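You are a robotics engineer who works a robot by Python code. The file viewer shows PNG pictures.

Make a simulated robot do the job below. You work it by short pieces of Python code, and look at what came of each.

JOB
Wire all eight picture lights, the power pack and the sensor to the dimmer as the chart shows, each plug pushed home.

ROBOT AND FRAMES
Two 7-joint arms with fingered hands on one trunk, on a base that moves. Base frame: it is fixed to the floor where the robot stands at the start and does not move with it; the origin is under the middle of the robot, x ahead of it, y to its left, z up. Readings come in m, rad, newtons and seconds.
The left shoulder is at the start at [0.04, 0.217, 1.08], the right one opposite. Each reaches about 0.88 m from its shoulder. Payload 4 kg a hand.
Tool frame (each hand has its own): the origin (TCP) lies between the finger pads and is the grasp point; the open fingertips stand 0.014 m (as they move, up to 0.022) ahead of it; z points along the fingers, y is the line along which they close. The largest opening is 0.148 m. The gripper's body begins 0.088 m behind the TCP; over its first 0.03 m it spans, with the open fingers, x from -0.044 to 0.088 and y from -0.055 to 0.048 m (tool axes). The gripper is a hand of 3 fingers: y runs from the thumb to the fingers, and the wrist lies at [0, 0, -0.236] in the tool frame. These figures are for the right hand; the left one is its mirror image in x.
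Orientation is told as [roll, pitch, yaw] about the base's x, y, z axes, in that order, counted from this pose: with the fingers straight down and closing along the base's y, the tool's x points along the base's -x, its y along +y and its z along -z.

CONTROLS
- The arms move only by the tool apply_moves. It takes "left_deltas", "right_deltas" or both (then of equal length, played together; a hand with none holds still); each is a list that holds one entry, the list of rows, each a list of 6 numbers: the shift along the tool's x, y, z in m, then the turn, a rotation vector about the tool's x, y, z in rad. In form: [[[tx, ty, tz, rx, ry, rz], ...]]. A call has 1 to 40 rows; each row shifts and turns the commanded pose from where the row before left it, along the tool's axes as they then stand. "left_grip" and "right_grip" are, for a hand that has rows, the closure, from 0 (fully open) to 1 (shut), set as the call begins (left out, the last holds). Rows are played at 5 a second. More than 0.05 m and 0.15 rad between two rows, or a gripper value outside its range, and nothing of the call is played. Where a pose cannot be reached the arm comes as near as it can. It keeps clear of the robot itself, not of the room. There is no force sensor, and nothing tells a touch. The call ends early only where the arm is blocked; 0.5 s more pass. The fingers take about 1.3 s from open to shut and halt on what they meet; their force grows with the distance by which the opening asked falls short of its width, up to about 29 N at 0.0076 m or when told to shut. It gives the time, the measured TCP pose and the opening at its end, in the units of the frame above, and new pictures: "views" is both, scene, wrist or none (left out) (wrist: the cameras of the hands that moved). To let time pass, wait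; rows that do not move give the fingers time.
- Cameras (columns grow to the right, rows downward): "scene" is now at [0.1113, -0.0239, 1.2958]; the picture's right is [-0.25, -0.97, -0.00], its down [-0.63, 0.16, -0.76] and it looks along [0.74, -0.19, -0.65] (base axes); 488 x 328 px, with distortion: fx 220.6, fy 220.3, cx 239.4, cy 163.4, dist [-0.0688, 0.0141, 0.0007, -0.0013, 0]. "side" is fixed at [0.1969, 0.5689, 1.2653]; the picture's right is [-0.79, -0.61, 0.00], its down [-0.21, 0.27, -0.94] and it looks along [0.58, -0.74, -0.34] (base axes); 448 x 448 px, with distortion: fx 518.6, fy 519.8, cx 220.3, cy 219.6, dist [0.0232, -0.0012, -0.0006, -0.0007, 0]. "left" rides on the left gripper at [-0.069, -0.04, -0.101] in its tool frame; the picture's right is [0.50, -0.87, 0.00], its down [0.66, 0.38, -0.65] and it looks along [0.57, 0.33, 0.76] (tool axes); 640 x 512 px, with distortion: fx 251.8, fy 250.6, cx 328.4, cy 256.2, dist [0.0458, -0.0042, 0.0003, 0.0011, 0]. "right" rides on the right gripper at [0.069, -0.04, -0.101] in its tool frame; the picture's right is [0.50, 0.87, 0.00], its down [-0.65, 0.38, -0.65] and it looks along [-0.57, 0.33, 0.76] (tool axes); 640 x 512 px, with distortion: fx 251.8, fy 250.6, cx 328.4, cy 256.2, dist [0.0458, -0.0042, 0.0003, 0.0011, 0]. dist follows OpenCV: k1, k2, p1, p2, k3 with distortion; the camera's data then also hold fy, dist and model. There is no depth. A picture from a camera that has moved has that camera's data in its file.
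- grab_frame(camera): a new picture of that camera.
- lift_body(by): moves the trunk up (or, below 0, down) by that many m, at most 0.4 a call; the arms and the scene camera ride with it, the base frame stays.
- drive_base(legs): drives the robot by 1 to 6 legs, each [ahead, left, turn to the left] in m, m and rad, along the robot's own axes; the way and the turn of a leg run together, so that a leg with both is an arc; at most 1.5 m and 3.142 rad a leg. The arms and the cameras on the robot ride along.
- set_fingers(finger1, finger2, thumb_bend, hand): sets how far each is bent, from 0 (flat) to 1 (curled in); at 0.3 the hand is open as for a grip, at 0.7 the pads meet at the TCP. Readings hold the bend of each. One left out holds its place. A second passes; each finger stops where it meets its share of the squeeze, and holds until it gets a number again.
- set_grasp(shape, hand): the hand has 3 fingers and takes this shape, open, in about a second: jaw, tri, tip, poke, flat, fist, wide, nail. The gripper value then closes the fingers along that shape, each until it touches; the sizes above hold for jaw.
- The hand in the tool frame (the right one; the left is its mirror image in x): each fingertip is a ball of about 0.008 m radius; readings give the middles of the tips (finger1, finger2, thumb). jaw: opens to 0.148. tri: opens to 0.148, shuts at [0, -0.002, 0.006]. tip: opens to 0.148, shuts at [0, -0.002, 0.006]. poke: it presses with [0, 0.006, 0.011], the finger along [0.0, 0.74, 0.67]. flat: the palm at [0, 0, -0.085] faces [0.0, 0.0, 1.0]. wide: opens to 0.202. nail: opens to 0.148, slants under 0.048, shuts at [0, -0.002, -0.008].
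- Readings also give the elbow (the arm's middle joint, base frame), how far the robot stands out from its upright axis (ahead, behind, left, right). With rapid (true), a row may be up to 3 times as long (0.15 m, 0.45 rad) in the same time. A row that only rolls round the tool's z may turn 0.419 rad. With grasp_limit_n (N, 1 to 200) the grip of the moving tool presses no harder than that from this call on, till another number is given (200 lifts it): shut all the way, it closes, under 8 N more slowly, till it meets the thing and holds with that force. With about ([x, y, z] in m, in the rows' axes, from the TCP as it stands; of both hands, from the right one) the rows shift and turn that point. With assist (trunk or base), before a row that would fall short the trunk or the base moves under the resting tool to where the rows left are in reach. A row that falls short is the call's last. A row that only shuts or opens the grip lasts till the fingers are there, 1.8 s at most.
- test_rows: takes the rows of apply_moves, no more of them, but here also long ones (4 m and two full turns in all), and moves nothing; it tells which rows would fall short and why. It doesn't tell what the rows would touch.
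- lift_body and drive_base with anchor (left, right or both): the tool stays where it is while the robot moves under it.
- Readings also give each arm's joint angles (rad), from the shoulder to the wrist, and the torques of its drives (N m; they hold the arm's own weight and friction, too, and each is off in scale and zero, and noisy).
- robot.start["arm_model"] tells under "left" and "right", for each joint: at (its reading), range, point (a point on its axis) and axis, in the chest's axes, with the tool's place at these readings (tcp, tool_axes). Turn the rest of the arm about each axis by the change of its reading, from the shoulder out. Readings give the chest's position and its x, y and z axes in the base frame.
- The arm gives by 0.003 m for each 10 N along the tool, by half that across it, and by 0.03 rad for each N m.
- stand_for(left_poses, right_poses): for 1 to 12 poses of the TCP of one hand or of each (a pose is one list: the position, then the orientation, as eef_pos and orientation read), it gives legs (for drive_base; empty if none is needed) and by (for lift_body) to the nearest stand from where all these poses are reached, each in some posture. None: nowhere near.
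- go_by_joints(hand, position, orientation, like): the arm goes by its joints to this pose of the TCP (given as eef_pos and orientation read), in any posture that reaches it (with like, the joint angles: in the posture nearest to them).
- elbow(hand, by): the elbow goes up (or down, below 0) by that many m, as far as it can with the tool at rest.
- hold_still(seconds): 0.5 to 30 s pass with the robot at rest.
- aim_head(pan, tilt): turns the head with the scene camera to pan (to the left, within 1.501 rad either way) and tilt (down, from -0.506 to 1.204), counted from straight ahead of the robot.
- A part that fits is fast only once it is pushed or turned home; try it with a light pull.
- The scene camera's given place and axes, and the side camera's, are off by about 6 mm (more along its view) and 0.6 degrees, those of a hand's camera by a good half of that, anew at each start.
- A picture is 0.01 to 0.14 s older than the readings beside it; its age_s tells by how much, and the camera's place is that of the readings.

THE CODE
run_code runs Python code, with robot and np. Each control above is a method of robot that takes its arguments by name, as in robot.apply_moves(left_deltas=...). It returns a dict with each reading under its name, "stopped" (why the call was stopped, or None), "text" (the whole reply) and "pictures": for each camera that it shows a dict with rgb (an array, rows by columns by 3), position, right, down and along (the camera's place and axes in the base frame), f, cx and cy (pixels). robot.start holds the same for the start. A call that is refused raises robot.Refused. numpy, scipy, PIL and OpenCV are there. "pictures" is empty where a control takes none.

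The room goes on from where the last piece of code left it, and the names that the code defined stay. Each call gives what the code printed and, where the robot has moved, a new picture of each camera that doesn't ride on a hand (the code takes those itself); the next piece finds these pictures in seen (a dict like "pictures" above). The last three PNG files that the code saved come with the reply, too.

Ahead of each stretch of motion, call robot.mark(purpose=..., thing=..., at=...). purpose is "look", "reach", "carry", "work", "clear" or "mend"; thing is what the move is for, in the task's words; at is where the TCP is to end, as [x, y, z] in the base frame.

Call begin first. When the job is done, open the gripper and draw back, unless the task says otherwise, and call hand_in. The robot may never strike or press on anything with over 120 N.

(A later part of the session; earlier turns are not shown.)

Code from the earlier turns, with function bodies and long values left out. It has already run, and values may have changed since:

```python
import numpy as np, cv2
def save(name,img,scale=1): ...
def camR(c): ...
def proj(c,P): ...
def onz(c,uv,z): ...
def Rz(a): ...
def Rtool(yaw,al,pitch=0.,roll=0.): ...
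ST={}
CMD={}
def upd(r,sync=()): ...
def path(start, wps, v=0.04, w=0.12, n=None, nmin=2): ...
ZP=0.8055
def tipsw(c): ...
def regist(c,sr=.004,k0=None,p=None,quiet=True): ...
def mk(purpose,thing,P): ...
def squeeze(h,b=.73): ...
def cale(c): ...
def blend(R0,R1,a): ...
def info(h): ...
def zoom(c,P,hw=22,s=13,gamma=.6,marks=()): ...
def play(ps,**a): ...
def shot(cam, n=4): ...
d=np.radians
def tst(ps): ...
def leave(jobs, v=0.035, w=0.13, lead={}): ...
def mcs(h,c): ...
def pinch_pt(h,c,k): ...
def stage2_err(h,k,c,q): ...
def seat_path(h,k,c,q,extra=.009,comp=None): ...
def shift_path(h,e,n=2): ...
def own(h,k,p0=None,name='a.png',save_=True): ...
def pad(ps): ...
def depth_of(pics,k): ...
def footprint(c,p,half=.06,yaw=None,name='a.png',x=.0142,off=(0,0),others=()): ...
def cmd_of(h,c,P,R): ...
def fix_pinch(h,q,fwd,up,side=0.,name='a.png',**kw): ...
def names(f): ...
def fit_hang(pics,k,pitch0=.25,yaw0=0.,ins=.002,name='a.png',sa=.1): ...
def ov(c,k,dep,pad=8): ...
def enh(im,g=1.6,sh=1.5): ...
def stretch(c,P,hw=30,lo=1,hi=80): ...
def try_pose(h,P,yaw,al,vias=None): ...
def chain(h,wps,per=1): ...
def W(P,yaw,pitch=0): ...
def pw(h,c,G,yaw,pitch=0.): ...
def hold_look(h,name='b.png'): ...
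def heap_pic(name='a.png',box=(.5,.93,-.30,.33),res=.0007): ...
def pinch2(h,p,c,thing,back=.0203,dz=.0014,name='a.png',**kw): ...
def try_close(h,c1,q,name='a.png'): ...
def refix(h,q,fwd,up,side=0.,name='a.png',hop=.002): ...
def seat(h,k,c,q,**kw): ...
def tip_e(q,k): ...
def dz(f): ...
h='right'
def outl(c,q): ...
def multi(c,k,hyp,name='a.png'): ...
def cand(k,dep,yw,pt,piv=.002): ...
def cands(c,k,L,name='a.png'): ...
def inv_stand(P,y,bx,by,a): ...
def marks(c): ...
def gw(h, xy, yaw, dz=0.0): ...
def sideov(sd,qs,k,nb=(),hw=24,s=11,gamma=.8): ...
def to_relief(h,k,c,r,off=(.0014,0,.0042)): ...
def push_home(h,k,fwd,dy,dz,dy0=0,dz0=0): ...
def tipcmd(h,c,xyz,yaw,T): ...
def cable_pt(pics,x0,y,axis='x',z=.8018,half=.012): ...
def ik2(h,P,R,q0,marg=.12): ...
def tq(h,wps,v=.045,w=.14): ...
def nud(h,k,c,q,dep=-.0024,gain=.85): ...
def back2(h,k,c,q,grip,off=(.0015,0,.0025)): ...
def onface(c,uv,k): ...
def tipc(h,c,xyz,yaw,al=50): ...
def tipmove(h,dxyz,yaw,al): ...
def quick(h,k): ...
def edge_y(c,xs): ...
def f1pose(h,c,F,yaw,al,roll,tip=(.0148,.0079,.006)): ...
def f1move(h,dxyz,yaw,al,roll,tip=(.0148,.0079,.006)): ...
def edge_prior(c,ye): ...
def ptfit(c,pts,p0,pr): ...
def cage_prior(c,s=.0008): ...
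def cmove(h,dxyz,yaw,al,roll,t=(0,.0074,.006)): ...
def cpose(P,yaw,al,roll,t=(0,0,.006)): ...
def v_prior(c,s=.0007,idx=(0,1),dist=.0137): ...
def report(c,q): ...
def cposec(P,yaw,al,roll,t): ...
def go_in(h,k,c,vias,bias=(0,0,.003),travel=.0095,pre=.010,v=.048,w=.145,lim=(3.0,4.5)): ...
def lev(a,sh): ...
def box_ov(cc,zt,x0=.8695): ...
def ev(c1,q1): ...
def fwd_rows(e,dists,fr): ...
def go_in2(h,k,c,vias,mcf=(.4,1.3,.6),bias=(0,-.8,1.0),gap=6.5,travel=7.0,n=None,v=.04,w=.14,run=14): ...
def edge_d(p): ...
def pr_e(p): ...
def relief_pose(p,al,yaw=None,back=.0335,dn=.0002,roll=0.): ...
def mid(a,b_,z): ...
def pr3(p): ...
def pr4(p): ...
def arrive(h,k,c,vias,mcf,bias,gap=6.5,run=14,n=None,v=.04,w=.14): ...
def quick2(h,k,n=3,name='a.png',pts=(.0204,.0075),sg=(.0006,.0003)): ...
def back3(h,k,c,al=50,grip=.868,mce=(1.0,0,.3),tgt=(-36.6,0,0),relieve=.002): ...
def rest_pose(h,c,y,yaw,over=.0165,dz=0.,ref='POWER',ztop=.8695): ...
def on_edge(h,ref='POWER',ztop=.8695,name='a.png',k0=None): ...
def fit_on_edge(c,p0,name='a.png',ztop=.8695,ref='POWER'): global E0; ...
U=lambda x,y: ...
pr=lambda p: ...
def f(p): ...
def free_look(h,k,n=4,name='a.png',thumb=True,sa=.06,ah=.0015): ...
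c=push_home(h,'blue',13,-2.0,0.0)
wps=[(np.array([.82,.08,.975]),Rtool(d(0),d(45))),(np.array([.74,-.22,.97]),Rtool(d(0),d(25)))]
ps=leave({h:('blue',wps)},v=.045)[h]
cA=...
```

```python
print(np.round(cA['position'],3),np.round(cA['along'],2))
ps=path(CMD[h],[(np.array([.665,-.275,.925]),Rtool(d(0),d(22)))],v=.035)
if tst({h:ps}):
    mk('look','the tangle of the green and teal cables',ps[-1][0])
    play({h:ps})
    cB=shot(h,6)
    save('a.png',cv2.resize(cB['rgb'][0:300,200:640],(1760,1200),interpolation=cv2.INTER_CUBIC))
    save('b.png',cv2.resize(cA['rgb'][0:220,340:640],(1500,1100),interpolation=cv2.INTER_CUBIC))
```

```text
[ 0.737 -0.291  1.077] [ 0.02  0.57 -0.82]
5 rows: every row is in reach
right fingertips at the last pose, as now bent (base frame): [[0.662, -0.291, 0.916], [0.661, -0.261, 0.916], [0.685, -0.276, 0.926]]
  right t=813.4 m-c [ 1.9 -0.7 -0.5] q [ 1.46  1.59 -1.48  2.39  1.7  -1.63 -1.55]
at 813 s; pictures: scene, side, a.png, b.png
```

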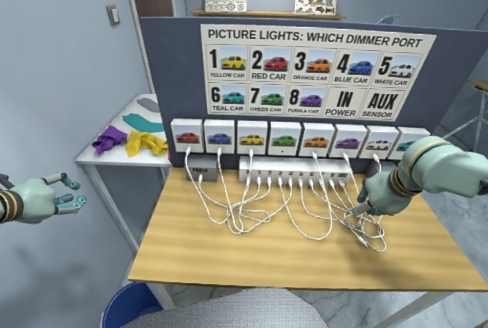

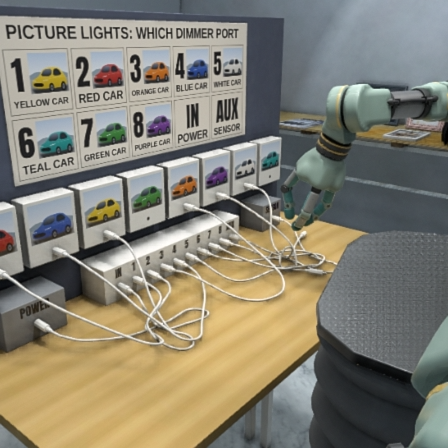

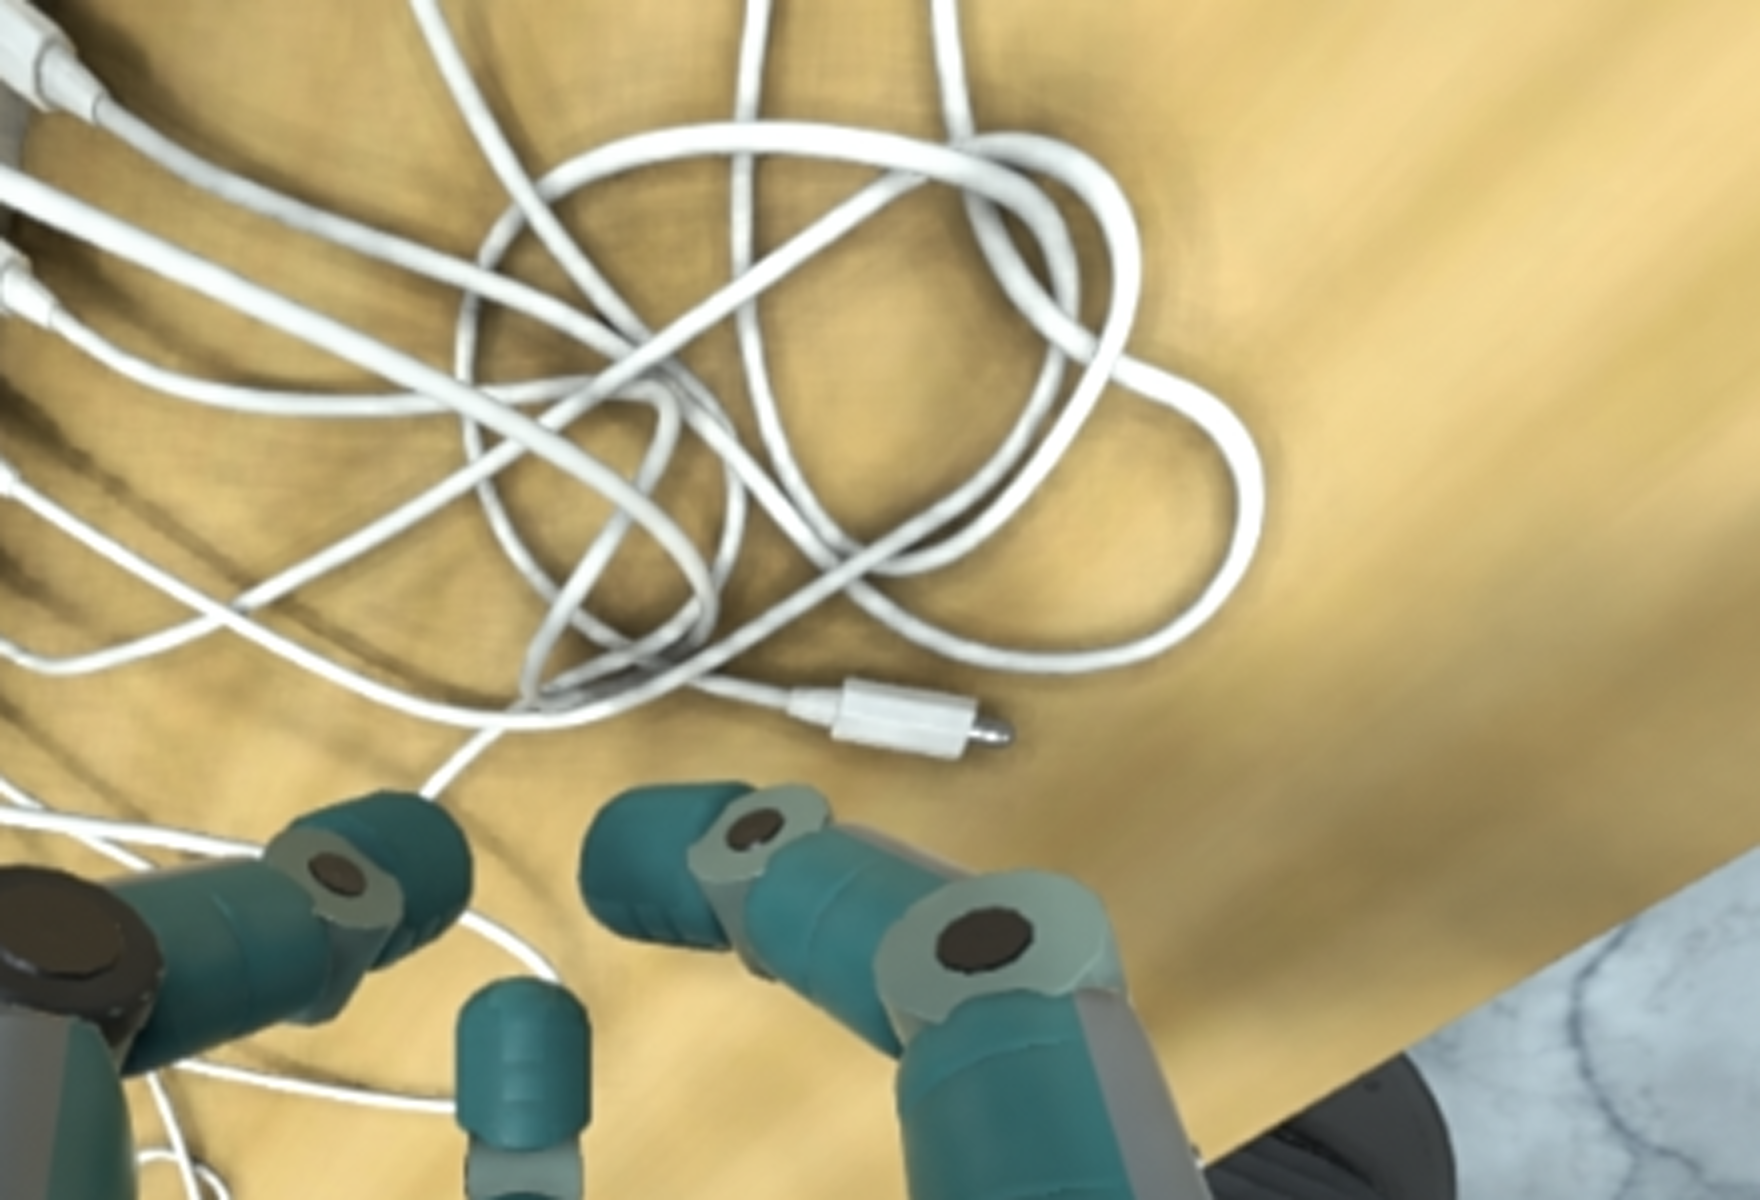

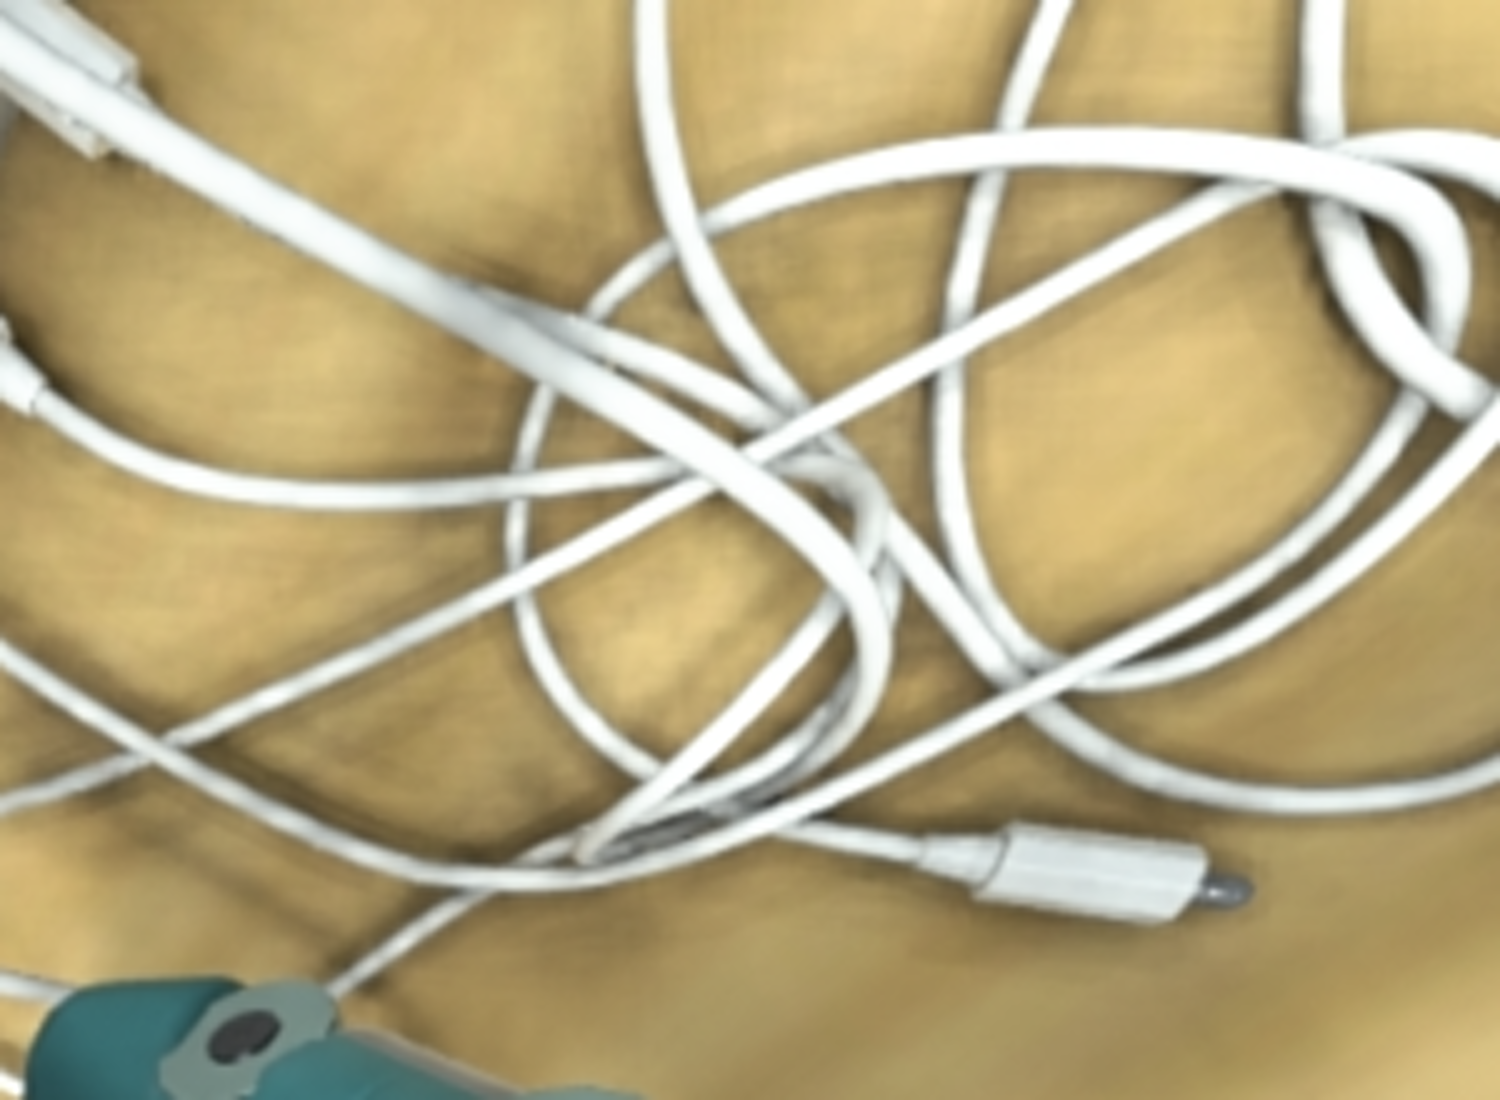

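```python
ca,cb=cale(cA),cale(cB)
UA=lambda L:np.array(L,float)/5+[340,0]-.5
UB=lambda L:np.array(L,float)/4+[200,0]-.5
def dens(L,n=30):
    L=np.array(L,float); s=np.r_[0,np.cumsum(np.linalg.norm(np.diff(L,axis=0),axis=1))]
    from scipy.interpolate import CubicSpline
    return CubicSpline(s,L)(np.linspace(0,s[-1],n*len(L)))
def tri(LB,LA):
    A=dens(UA(LA)); out=[]
    for u in UB(LB):
        zs=np.arange(.799,.87,.0005); best=[]
        for z in zs:
            P=np.array(onz(cb,u,z)); v=np.array(proj(ca,P)).ravel(); best.append(np.min(np.linalg.norm(A-v,axis=1)))
        best=np.array(best); i=best.argmin(); ok=zs[best<best[i]+.5]
        out.append(np.r_[onz(cb,u,zs[i])]); print(np.round(out[-1],4),'z range',round(ok.min(),3),round(ok.max(),3),'err %.1f'%best[i])
    return np.array(out)
print('R3 top'); R3t=tri([(1065,270),(1020,190),(900,148),(800,137),(700,138),(600,162),(540,193),(490,250),(465,350),(490,500),(570,610)],[(1440,360),(1445,250),(1400,190),(1300,165),(1150,150),(1000,152),(850,175),(720,220),(600,300),(535,410),(518,530),(545,670),(640,765)])
print('R3 first'); R3f=tri([(100,535),(230,620),(400,700),(560,720),(700,668),(860,562),(980,485),(1050,380)],[(0,655),(150,750),(300,825),(450,870),(600,870),(780,820),(1000,710),(1200,600),(1350,490),(1420,400)])
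print('R4'); R4f=tri([(130,650),(350,545),(600,385),(750,283),(880,200)],[(0,805),(170,745),(400,640),(700,485),(950,340),(1200,205),(1280,180)])
print('R4b'); R4l=tri([(755,40),(742,200),(755,380),(810,505),(900,568),(1000,520),(1080,410)],[(1050,20),(1000,170),(960,300),(945,450),(975,590),(1030,665),(1120,682),(1250,630),(1400,510),(1490,420)])
print('AUX/SENSOR'); 
for u in [(950,40),(985,240),(1060,330),(1180,390),(1250,500),(1150,650),(1000,660),(850,580)]: print(np.round(onz(cb,UB([u])[0],.805),4))
print('F',np.round(onz(cb,UB([(975,730)])[0],ZP),4),np.round(onz(cb,UB([(790,703)])[0],ZP),4))
```

```text
R3 top
[ 0.6643 -0.3724  0.8075] z range 0.807 0.808 err 0.1
[ 0.6778 -0.3761  0.8105] z range 0.81 0.811 err 0.1
[ 0.698  -0.3716  0.8095] z range 0.806 0.813 err 0.1
[ 0.712  -0.3647  0.815 ] z range 0.809 0.82 err 0.1
[ 0.725  -0.3566  0.8205] z range 0.799 0.836 err 0.0
[ 0.7427 -0.3463  0.8075] z range 0.803 0.812 err 0.1
[ 0.7504 -0.3374  0.8075] z range 0.805 0.81 err 0.1
[ 0.7558 -0.3254  0.805 ] z range 0.802 0.806 err 0.3
[ 0.7526 -0.3091  0.8045] z range 0.803 0.805 err 0.2
[ 0.7337 -0.2896  0.806 ] z range 0.805 0.807 err 0.1
[ 0.7068 -0.2812  0.805 ] z range 0.802 0.806 err 0.3
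R3 first
[ 0.8062 -0.2345  0.822 ] z range 0.82 0.825 err 0.3
[ 0.769  -0.2388  0.825 ] z range 0.824 0.827 err 0.2
[ 0.7257 -0.2487  0.8255] z range 0.823 0.828 err 0.1
[ 0.6943 -0.2634  0.8145] z range 0.799 0.833 err 2.0
[ 0.6756 -0.2885  0.8065] z range 0.803 0.811 err 0.1
[ 0.6619 -0.3223  0.806 ] z range 0.803 0.809 err 0.2
[ 0.6525 -0.3433  0.799 ] z range 0.799 0.8 err 1.0
[ 0.6548 -0.3608  0.8045] z range 0.802 0.805 err 0.4
R4
[ 0.7917 -0.2139  0.821 ] z range 0.817 0.827 err 0.0
[ 0.7534 -0.2671  0.8175] z range 0.814 0.82 err 0.2
[ 0.7225 -0.3199  0.813 ] z range 0.81 0.813 err 0.1
[ 0.7096 -0.3462  0.8015] z range 0.8 0.804 err 0.3
[ 0.6976 -0.3661  0.7995] z range 0.799 0.802 err 1.5
R4b
[ 0.7279 -0.3711  0.8075] z range 0.806 0.808 err 0.1
[ 0.7173 -0.3545  0.8065] z range 0.805 0.807 err 0.3
[ 0.6988 -0.3352  0.805 ] z range 0.804 0.805 err 0.1
[ 0.6768 -0.3244  0.8015] z range 0.8 0.802 err 0.1
[ 0.655  -0.3257  0.808 ] z range 0.799 0.818 err 0.6
[ 0.6453 -0.3409  0.799 ] z range 0.799 0.8 err 0.5
[ 0.6473 -0.3601  0.8045] z range 0.802 0.805 err 0.3
AUX/SENSOR
[ 0.7009 -0.3851  0.805 ]
[ 0.6782 -0.3697  0.805 ]
[ 0.6588 -0.3666  0.805 ]
[ 0.6364 -0.3696  0.805 ]
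[ 0.6146 -0.3639  0.805 ]
[ 0.6081 -0.3388  0.805 ]
[ 0.6279 -0.3232  0.805 ]
[ 0.6613 -0.3187  0.805 ]
F [ 0.622  -0.3108  0.8055] [ 0.6554 -0.2937  0.8055]
at 813 s; pictures: none, as the robot has not moved
```

```python
print([k_ for k_ in ST.keys()])
am=robot.start['arm_model']['right']
print(type(am), am.keys() if hasattr(am,'keys') else '')
try:
    print([np.round(j['range'],2).tolist() for j in am['joints']])
except Exception as e: print(e, str(am)[:600])
dz('ik2'); dz('fkw')
print({k_:ST[k_] for k_ in ST if 'chest' in k_ or 'base' in k_ or 'stand' in k_})
```

```text
['stopped', 'time_s', 'left_eef_pos', 'left_orientation', 'left_finger_gap', 'left_shape', 'left_bend', 'left_fingertips', 'left_joint angles', 'left_joint torques', 'left_elbow', 'right_eef_pos', 'right_orientation', 'right_finger_gap', 'right_shape', 'right_bend', 'right_fingertips', 'right_joint angles', 'right_joint torques', 'right_elbow', 'trunk travel left (down, up)', 'robot x, y, heading', 'stands out', 'chest position', 'chest axes', 'head pan, tilt', 'arm_model', "left joints allow a turn about the tool's z of", "right joints allow a turn about the tool's z of"]
<class 'dict'> dict_keys(['at', 'range', 'point', 'axis', 'slides', 'tcp', 'tool_axes'])
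'joints' {'at': [-0.05707, 2.55865, 0.15917, 1.72212, -1.13865, 1.77535, 1.23604], 'range': [[-1.15192, 2.96706], [-0.40143, 2.56563], [-2.56563, 2.56563], [0.03491, 2.51327], [-2.86234, 2.86234], [-2.86234, 2.86234], [-3.00197, 3.00197]], 'point': [[0.036, -0.145, 0.0012], [0.036, -0.2151, 0.0012], [0.0409, -0.2753, 0.0927], [0.0821, -0.4118, 0.307], [0.1743, -0.4085, 0.3238], [0.358, -0.3681, 0.3065], [0.3584, -0.3682, 0.2515]], 'axis': [[0.0, -1.0, 0.0013], [-0.9986, 0.0001, 0.0534], [0.0446, -0.5493, 0.8344], [-0.1293, 0.825, 0.5501], [0.9726, 0.2137, -0.0919], [0.2875, 0.8174, -0.4992], [0.0063, -
ik2 (h, P, R, q0, marg=0.12) h P R q0 P R h q0 BUILD_TUPLE <code object f at 0x557854a0c4f0, file "code344", line 4> MAKE_FUNCTION closure =>f; least_squares f np clip|self q0 lim h BINARY_SUBSCR None None BUILD_SLICE 0 BUILD_TUPLE BINARY_SUBSCR marg + 0.001 + lim h BINARY_SUBSCR None None BUILD_SLICE 1 BUILD_TUPLE BINARY_SUBSCR marg - 0.001 - CALL lim h BINARY_SUBSCR None None BUILD_SLICE 0 BUILD_TUPLE BINARY_SUBSCR marg + lim h BINARY_SUBSCR None None BUILD_SLICE 1 BUILD_TUPLE BINARY_SUBSCR marg - BUILD_TUPLE 40 ('bounds', 'max_nfev') CALL_KW =>s, s; x np linalg norm|self s fun None 6 BINARY_SLICE CALL BUILD_TUPLE RETURN_VALUE
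fkw (h, q) chestT CALL UNPACK_SEQUENCE =>c, A; fk h, q True CALL UNPACK_SEQUENCE =>p, r; =>pts, ax; c, A p @ + A, r @ pts, A T @ c + BUILD_TUPLE RETURN_VALUE
{'stands out': [0.586, 0.276, 0.589, 0.651], 'chest position': [0.2048, 0.0415, 1.1491], 'chest axes': [[0.9662, 0.258, -0.0029], [-0.258, 0.9662, 0.0004], [0.0029, 0.0004, 1.0]]}
at 813 s; pictures: none, as the robot has not moved
```

```python
print(ST['robot x, y, heading'], ST['trunk travel left (down, up)'], ST['head pan, tilt'])
x0,y0,h0=ST['robot x, y, heading']
def from_stand(P,R,bx,by,bh):
    Rr=Rz(h0-bh); return np.r_[x0,y0,0]+Rr@(np.array(P,float)-[bx,by,0]), Rr@R
keys={'cage':((.73,-.247,.82),43,15),'pull':((.58,-.27,.90),43,10),'pullend':((.49,-.27,.92),43,5),'lay':((.52,-.15,.83),43,10),
 'pickF':((.69,-.14,.812),0,44),'edgeG':((.855,-.10,.885),0,44),'green':((.875,-.093,.928),-1.5,48),
 'R4b':((.76,-.46,.812),-75,44),'R4b2':((.74,-.48,.812),-25,44),'edgeT':((.845,-.5,.885),-15,44),'teal':((.865,-.513,.928),-1.5,48)}
q0=np.array(ST['right_joint angles'])
for st in [(x0,y0,h0),(.11,-.10,0),(.14,-.10,0),(.12,-.16,0),(.13,-.06,d(-8))]:
    s=''
    for n,(P,yw,al) in keys.items():
        best=None
        for qq in (q0,np.array([1.4,.4,-1.7,1.6,1.0,-1.6,-1.0])):
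            x,e=ik2(h,*from_stand(P,Rtool(d(yw),d(al)),*st),qq)
            if best is None or e<best[1]-1e-4: best=(x,e)
        s+=' %s:%.2f%s'%(n,best[0][3],'' if best[1]<2e-3 else '(X%.3f)'%best[1])
    print(np.round(st,2),s)
```

```text
[0.1989, 0.0447, 0.257] [-0.321, 0.185] [-0.251, 0.703]
[0.2  0.04 0.26]  cage:1.94(X0.012) pull:2.39(X0.906) pullend:2.39(X5.535) lay:2.39(X6.181) pickF:2.39(X1.949) edgeG:1.99(X0.003) green:1.97(X0.002) R4b:1.70(X0.005) R4b2:1.93(X0.008) edgeT:1.58(X0.009) teal:1.43(X0.036)
[ 0.11 -0.1   0.  ]  cage:1.36(X0.012) pull:2.04(X0.005) pullend:2.32(X0.007) lay:2.12(X0.004) pickF:1.83 edgeG:1.06(X0.007) green:1.00(X0.008) R4b:1.06(X0.005) R4b2:1.69(X0.003) edgeT:1.27(X0.007) teal:1.18(X0.012)
[ 0.14 -0.1   0.  ]  cage:1.52(X0.010) pull:2.16(X0.004) pullend:2.39(X0.676) lay:2.23(X0.004) pickF:1.94(X0.003) edgeG:1.25(X0.005) green:1.19(X0.005) R4b:1.26(X0.006) R4b2:1.82(X0.003) edgeT:1.43(X0.006) teal:1.35(X0.009)
[ 0.12 -0.16  0.  ]  cage:1.38(X0.011) pull:2.05(X0.005) pullend:2.31(X0.007) lay:2.05(X0.004) pickF:1.74(X0.002) edgeG:0.93(X0.011) green:0.85(X0.016) R4b:1.10(X0.006) R4b2:1.77 edgeT:1.39(X0.006) teal:1.35(X0.008)
[ 0.13 -0.06 -0.14]  cage:1.30(X0.016) pull:1.99(X0.006) pullend:2.29(X0.005) lay:2.13(X0.004) pickF:1.85 edgeG:1.08(X0.008) green:1.02(X0.009) R4b:0.98(X0.005) R4b2:1.61(X0.004) edgeT:1.13(X0.010) teal:1.02(X0.017)
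at 813 s; pictures: none, as the robot has not moved
```

```python
def drive(legs,thing):
    s0=robot.grab_frame(camera='scene')['pictures']['scene']
    mk('reach',thing,(.73,-.247,.82))
    r=upd(robot.drive_base(legs=legs))
    s1=robot.grab_frame(camera='scene')['pictures']['scene']
    Rr=camR(s1)@camR(s0).T; a=np.arctan2(Rr[1,0],Rr[0,0]); Rr=Rz(a)
    t=np.array(s1['position'])-Rr@np.array(s0['position']); t[2]=0
    for hh in CMD: CMD[hh]=(Rr@CMD[hh][0]+t,Rr@CMD[hh][1]); info(hh)
    print(r.get('stopped'),ST['robot x, y, heading'],np.degrees(a))
drive([[-.102,-.133,-.257]],'the green light cable')
cr=shot('right',3); print(mcs('right',cr), np.round(CMD['right'][0],3), np.round(CMD['left'][0],3))
sc,sd=heap_pic('b.png',box=(0.52,0.93,-0.6,-0.0),res=.00065)
```

```text
left t=815.8 m-c [ 2.6 -0.5  0.2] q [ 0.58  0.95 -0.37  2.11  1.35 -1.48 -2.34]
  right t=815.8 m-c [ 1.  -0.5 -0.8] q [ 1.46  1.59 -1.48  2.39  1.7  -1.63 -1.55]
None [0.12, -0.0989, 0.002] -14.956484826512414
[ 0.0007 -0.0005 -0.0016] [ 0.484 -0.528  0.925] [0.676 0.193 0.95 ]
at 816 s; pictures: scene, side, b.png
```

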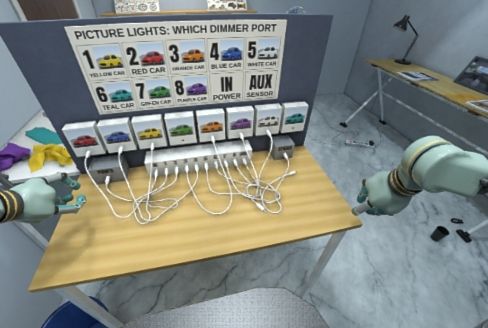

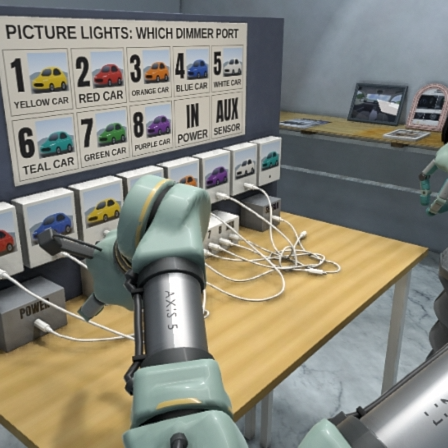

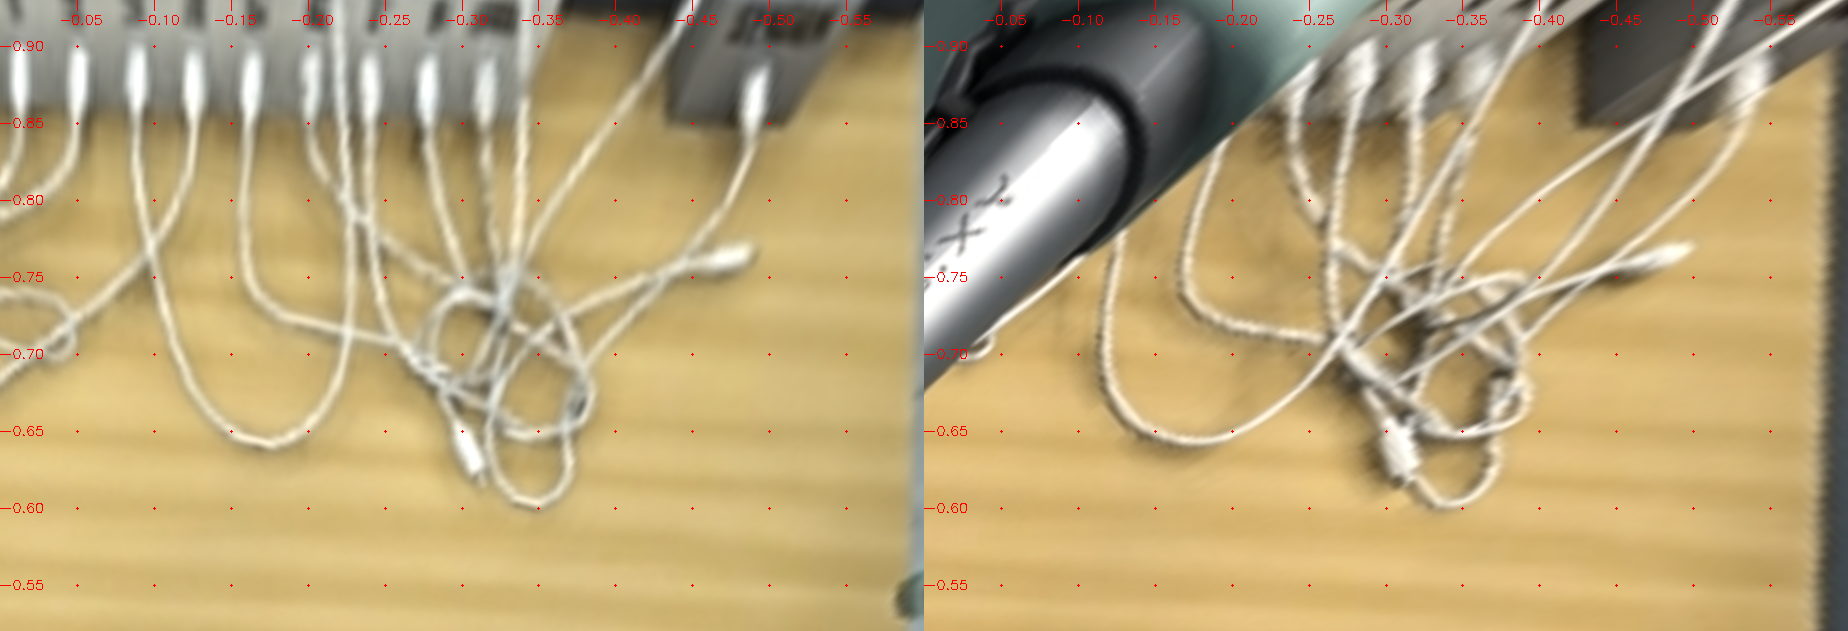

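```python
CP=np.array([.732,-.2472,.8255])
Rg=Rtool(d(-77),0.)
nl=Rz(d(13))[:,1]
Pg=CP+.004*nl; Pg[2]=.8145+.006
wps=[(np.array([.64,-.33,.93]),blend(CMD[h][1],Rg,.65)),(Pg+[0,0,.052],Rg)]
ps=path(CMD[h],wps,v=.045,w=.14)
if tst({h:ps}):
    mk('reach','green light cable',Pg)
    play({h:ps},right_grip=.81)
    c=regist(shot(h,4)); cc=cale(c)
    im=cv2.resize(c['rgb'],None,fx=2,fy=2,interpolation=cv2.INTER_CUBIC)
    def dots(im,cc,Ps,s=2,col=(255,0,0)):
        for P in Ps:
            u=np.array(proj(cc,np.array(P))).ravel(); cv2.circle(im,(int((u[0]+.5)*s),int((u[1]+.5)*s)),4,col,-1)
    dots(im,cc,list(R3f[:3])+[CP]); dots(im,cc,tipsw(c)-[0,0,.052],col=(0,0,255))
    save('a.png',im); print(mcs(h,c),np.round(tipsw(c),4))
```

```text
11 rows: every row is in reach
right fingertips at the last pose, as now bent (base frame): [[0.716, -0.24, 0.868], [0.745, -0.232, 0.868], [0.736, -0.261, 0.869]]
  right t=819.3 m-c [ 2.3 -2.1  1.3] q [ 1.51  0.36 -1.57  1.14  2.1  -1.84 -0.44]
   right  dropped [] e [0. 0. 0. 0. 0. 0.]
[ 0.0027 -0.0011  0.0016] [[ 0.7124 -0.2377  0.8669]
 [ 0.7493 -0.2294  0.8683]
 [ 0.7388 -0.266   0.8692]]
at 819 s; pictures: scene, side, a.png
```

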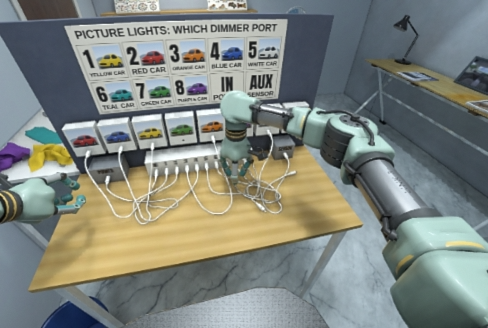

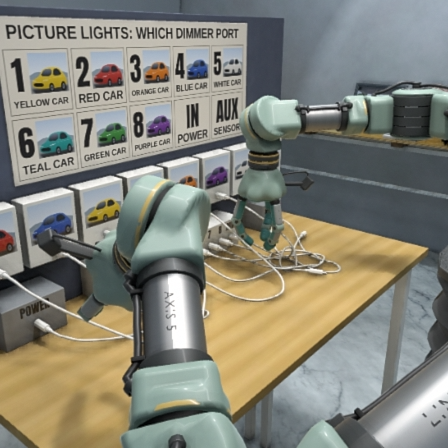

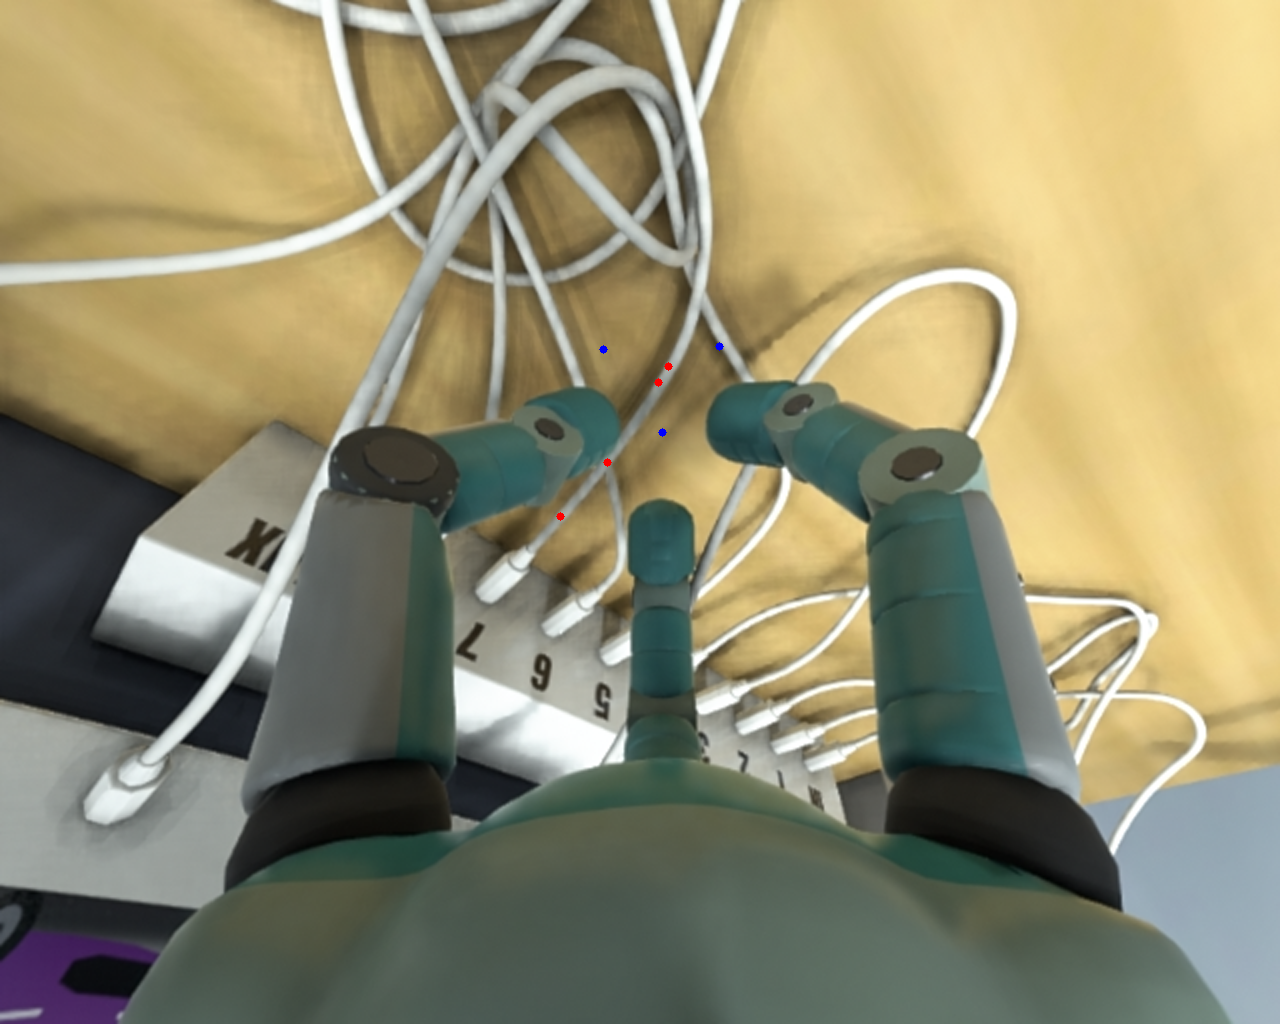

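```python
Pc,Rc=CMD[h]
ps=path(CMD[h],[(Pc+[-.001,0,-.0535],Rc)],n=4)
play({h:ps})
c0=shot(h,2)
play({h:[CMD[h]]},right_grip=1.0)
c=regist(shot(h,4))
print(np.round(tipsw(c),4), np.round(c['tips']*1e3,1).tolist())
save('a.png',np.hstack([cv2.resize(x['rgb'][60:400,160:500],(800,800),interpolation=cv2.INTER_CUBIC) for x in (c0,c)]))
```

```text
right t=820.6 m-c [ 1.9 -1.9  1.7] q [ 1.41  0.34 -1.57  1.1   2.   -1.75 -0.5 ]
  right t=822.8 m-c [ 1.7 -1.9  1.7] q [ 1.41  0.34 -1.57  1.1   2.   -1.75 -0.5 ]
   right  dropped [] e [0. 0. 0. 0. 0. 0.]
[[ 0.7256 -0.2413  0.8137]
 [ 0.7334 -0.2391  0.8138]
 [ 0.7318 -0.2476  0.8141]] [[5.0, 3.0, 6.6], [-3.1, 3.4, 6.5], [0.4, -4.5, 6.2]]
at 823 s; pictures: scene, side, a.png
```

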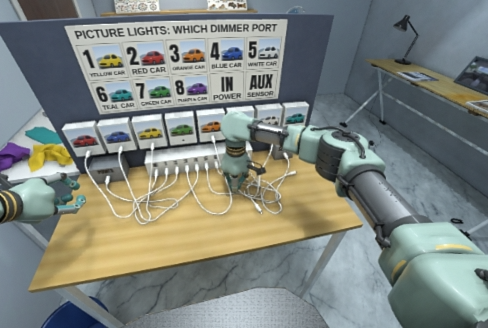

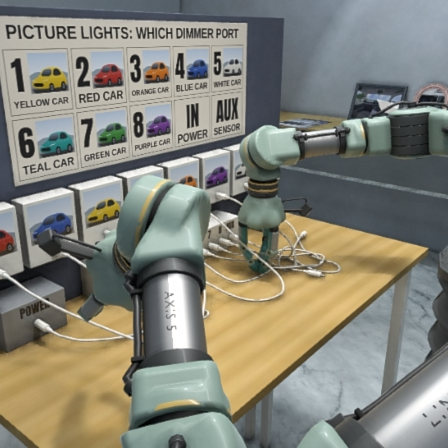

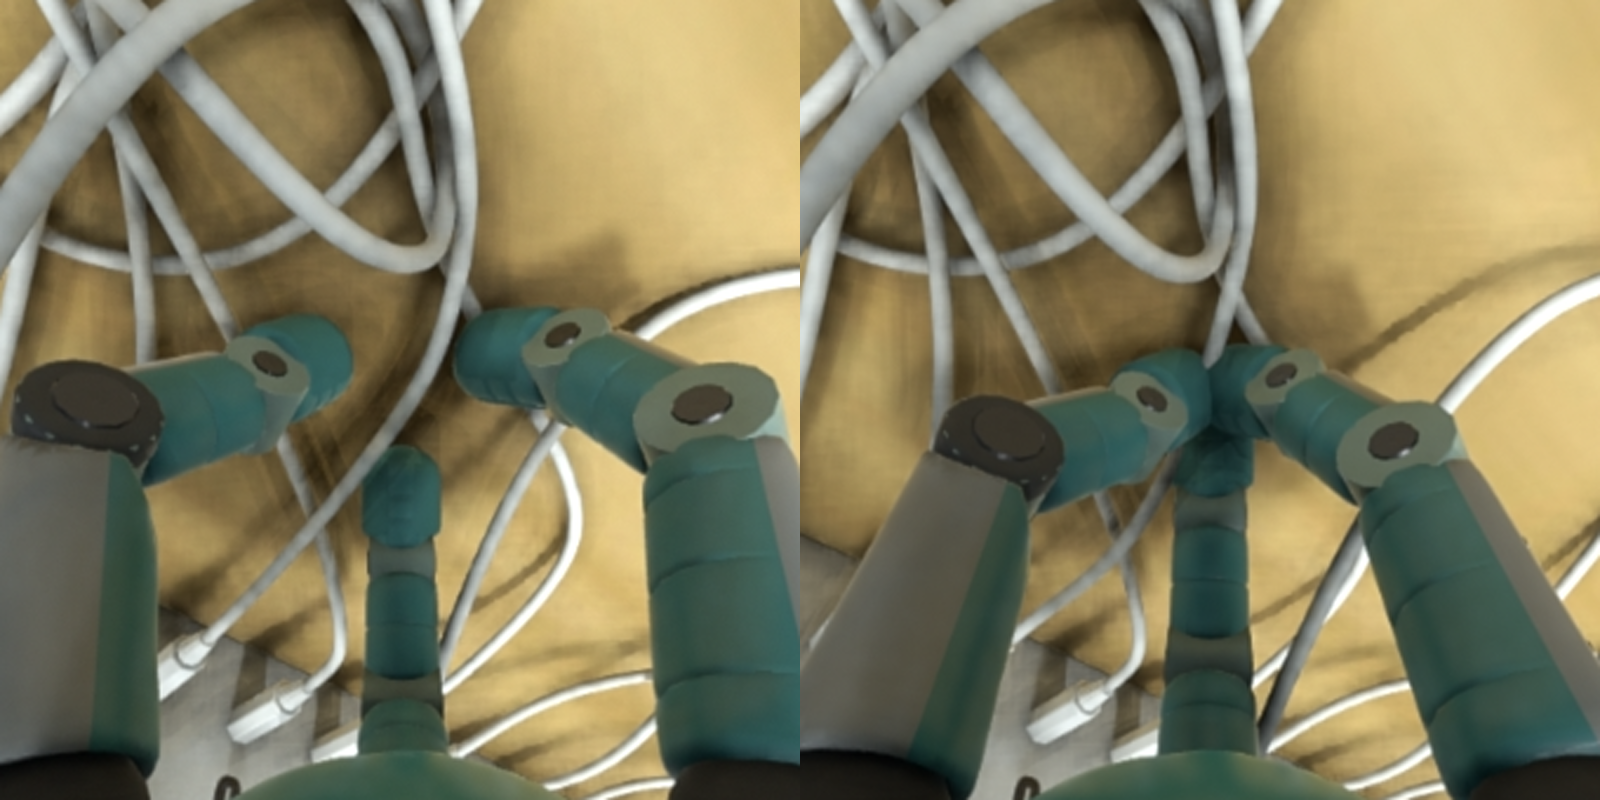

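```python
c0c=cale(regist(c0))
L0=dens(np.array([(450,20),(470,130),(468,220),(455,290),(430,370),(385,440),(320,520),(230,620)])/(800/340)+[160,60]-.5)
for u in UB([(100,535),(230,620),(320,667),(400,700),(480,720),(560,720),(640,700)]):
    zs=np.arange(.799,.85,.0005)
    e=np.array([np.min(np.linalg.norm(L0-np.array(proj(c0c,np.array(onz(cb,u,z)))).ravel(),axis=1)) for z in zs])
    print(np.round(onz(cb,u,zs[e.argmin()]),4),np.round(zs[e<e.min()+.7][[0,-1]],4),round(e.min(),1))
print(np.round(tipsw(c0),4))
save('a.png',zoom(c,tipsw(c).mean(0),hw=50,s=10))
```

```text
right  dropped [] e [0. 0. 0. 0. 0. 0.]
[ 0.7938 -0.2442  0.841 ] [0.8245 0.843 ] 2.5
[ 0.7658 -0.242   0.8315] [0.806  0.8465] 0.0
[ 0.7366 -0.2543  0.8485] [0.799  0.8495] 0.3
[ 0.7333 -0.2368  0.799 ] [0.799  0.8165] 2.0
[ 0.7132 -0.2454  0.799 ] [0.799 0.805] 0.5
[ 0.6964 -0.2577  0.799 ] [0.799 0.804] 1.1
[ 0.6831 -0.273   0.799 ] [0.799  0.8035] 3.0
[[ 0.7101 -0.2363  0.8131]
 [ 0.7469 -0.228   0.8145]
 [ 0.7364 -0.2646  0.8154]]
at 823 s; pictures: a.png
```

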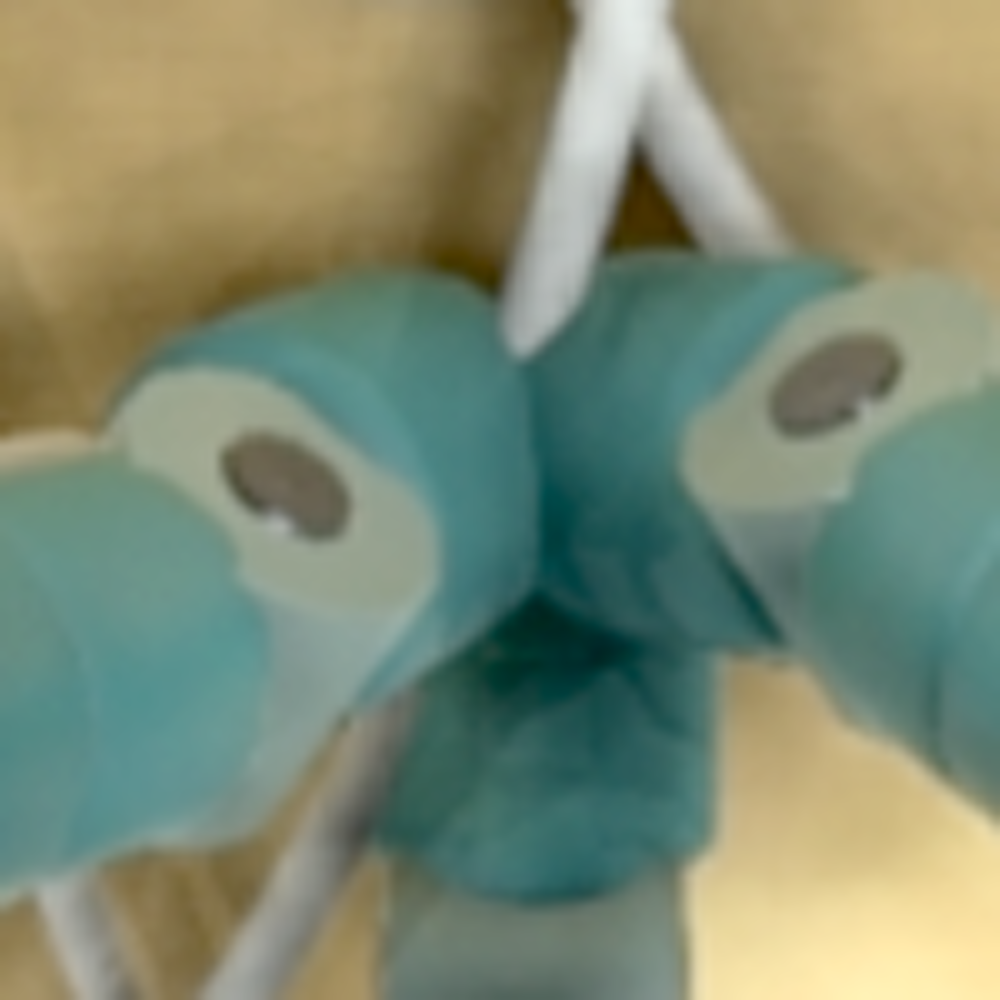

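```python
Pc,Rc=CMD[h]
mk('mend','green light cable: take it deeper',Pc+[.007,.002,-.006])
play({h:[(Pc+[.001,.0003,0],Rc),(Pc+[.005,.0015,-.002],Rc),(Pc+[.0075,.002,-.0062],Rc)]},right_grip=.86)
c0=shot(h,2)
play({h:[CMD[h]]},right_grip=.985)
c=regist(shot(h,4))
print(np.round(tipsw(c),4), np.round(c['tips']*1e3,1).tolist())
save('a.png',np.hstack([zoom(x,tipsw(c).mean(0),hw=55,s=7) for x in (c0,c)]))
```

```text
right t=824.2 m-c [ 0.8 -0.1  1.7] q [ 1.4   0.31 -1.56  1.04  1.98 -1.74 -0.53]
  right t=825.0 m-c [ 0.8 -0.1  2. ] q [ 1.4   0.32 -1.56  1.04  1.99 -1.74 -0.54]
   right  dropped [] e [0. 0. 0. 0. 0. 0.]
[[ 0.728  -0.2374  0.808 ]
 [ 0.7468 -0.232   0.807 ]
 [ 0.7408 -0.2489  0.8077]] [[10.3, 4.7, 5.6], [-9.3, 5.7, 6.6], [0.4, -9.4, 5.9]]
at 825 s; pictures: scene, side, a.png
```

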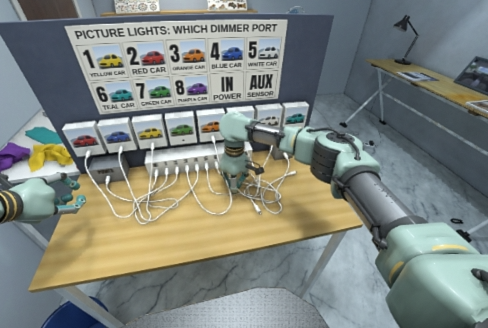

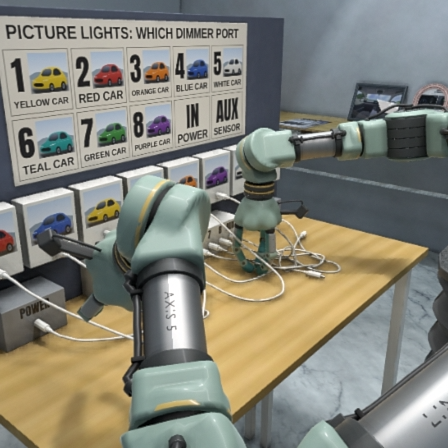

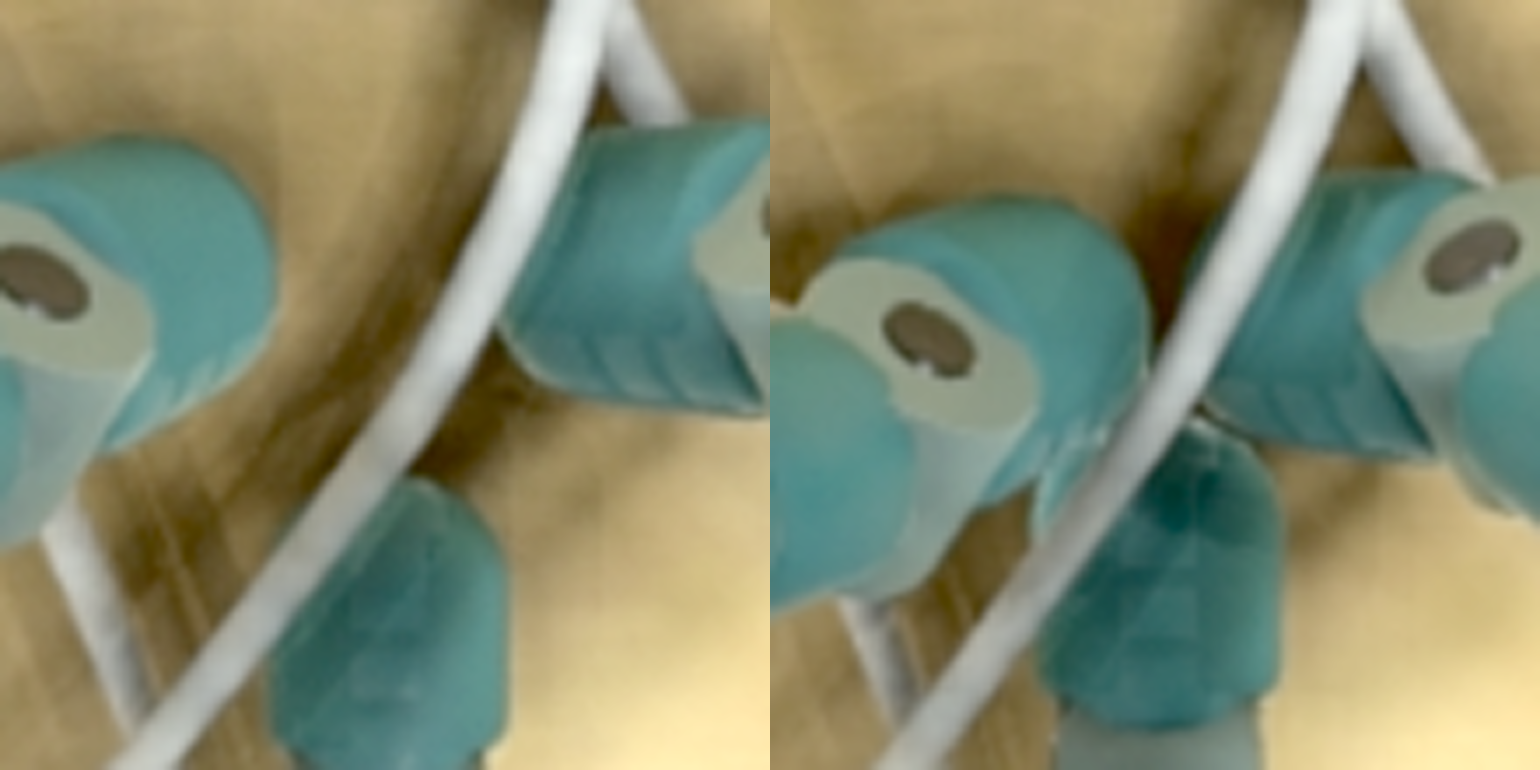

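```python
def cg(P,yaw,al):
    R=Rtool(d(yaw),d(al)); return np.array(P,float)-R@[0,0,.006],R
wps=[cg((.728,-.244,.828),-72,0),cg((.675,-.26,.85),-42,12),cg((.605,-.272,.87),-15,22)]
ps=path(CMD[h],wps,v=.022,w=.12)
def tangle_pics(n='a.png'):
    global c,sd,sc
    c=shot(h,4); sd=shot('side',5); sc=shot('scene',4)
    save(n,np.hstack([cv2.resize(c['rgb'][0:400,100:600],(1125,900),interpolation=cv2.INTER_CUBIC),cv2.resize(sd['rgb'][160:340,200:380],(900,900),interpolation=cv2.INTER_CUBIC)]))
if tst({h:ps}):
    mk('work','green light cable: pull it out of the coil',ps[-1][0])
    play({h:ps},right_grip=1.0)
    tangle_pics(); print(mcs(h,c), np.round(c['tips']*1e3,1).tolist())
```

```text
12 rows: every row is in reach
right fingertips at the last pose, as now bent (base frame): [[0.599, -0.282, 0.869], [0.603, -0.263, 0.869], [0.614, -0.275, 0.874]]
  right t=828.0 m-c [ 0.1 -1.5  1. ] q [ 1.49  0.68 -1.66  2.16  1.67 -1.9  -0.77]
[-0.0002 -0.001  -0.0011] [[3.0, 4.6, 5.9], [-4.0, 3.5, 7.0], [0.1, -3.0, 5.7]]
at 828 s; pictures: scene, side
```

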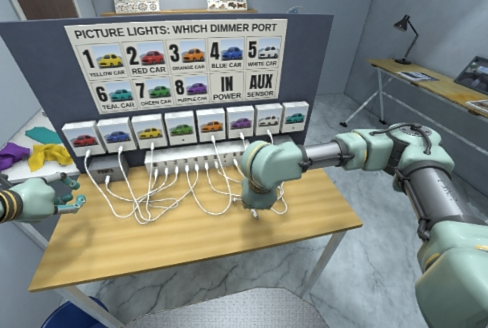

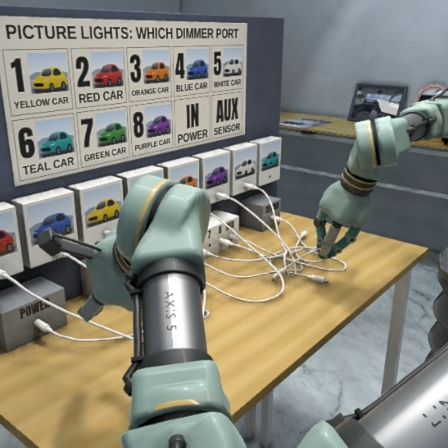

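```python
import os
tangle_pics('b.png')
print(os.path.getsize('b.png'))
```

```text
1451161
at 828 s; pictures: none, as the robot has not moved
```

```python
def tangle_pics():
    global c,sd,sc
    c=shot(h,4); sd=shot('side',5); sc=shot('scene',4)
    save('a.png',cv2.resize(c['rgb'][0:400,100:600],(1125,900),interpolation=cv2.INTER_CUBIC))
    save('b.png',cv2.resize(sd['rgb'][160:340,200:380],(900,900),interpolation=cv2.INTER_CUBIC))
tangle_pics(); print(os.getcwd())
```

```text
/workdir/runs/start0
at 828 s; pictures: a.png, b.png
```

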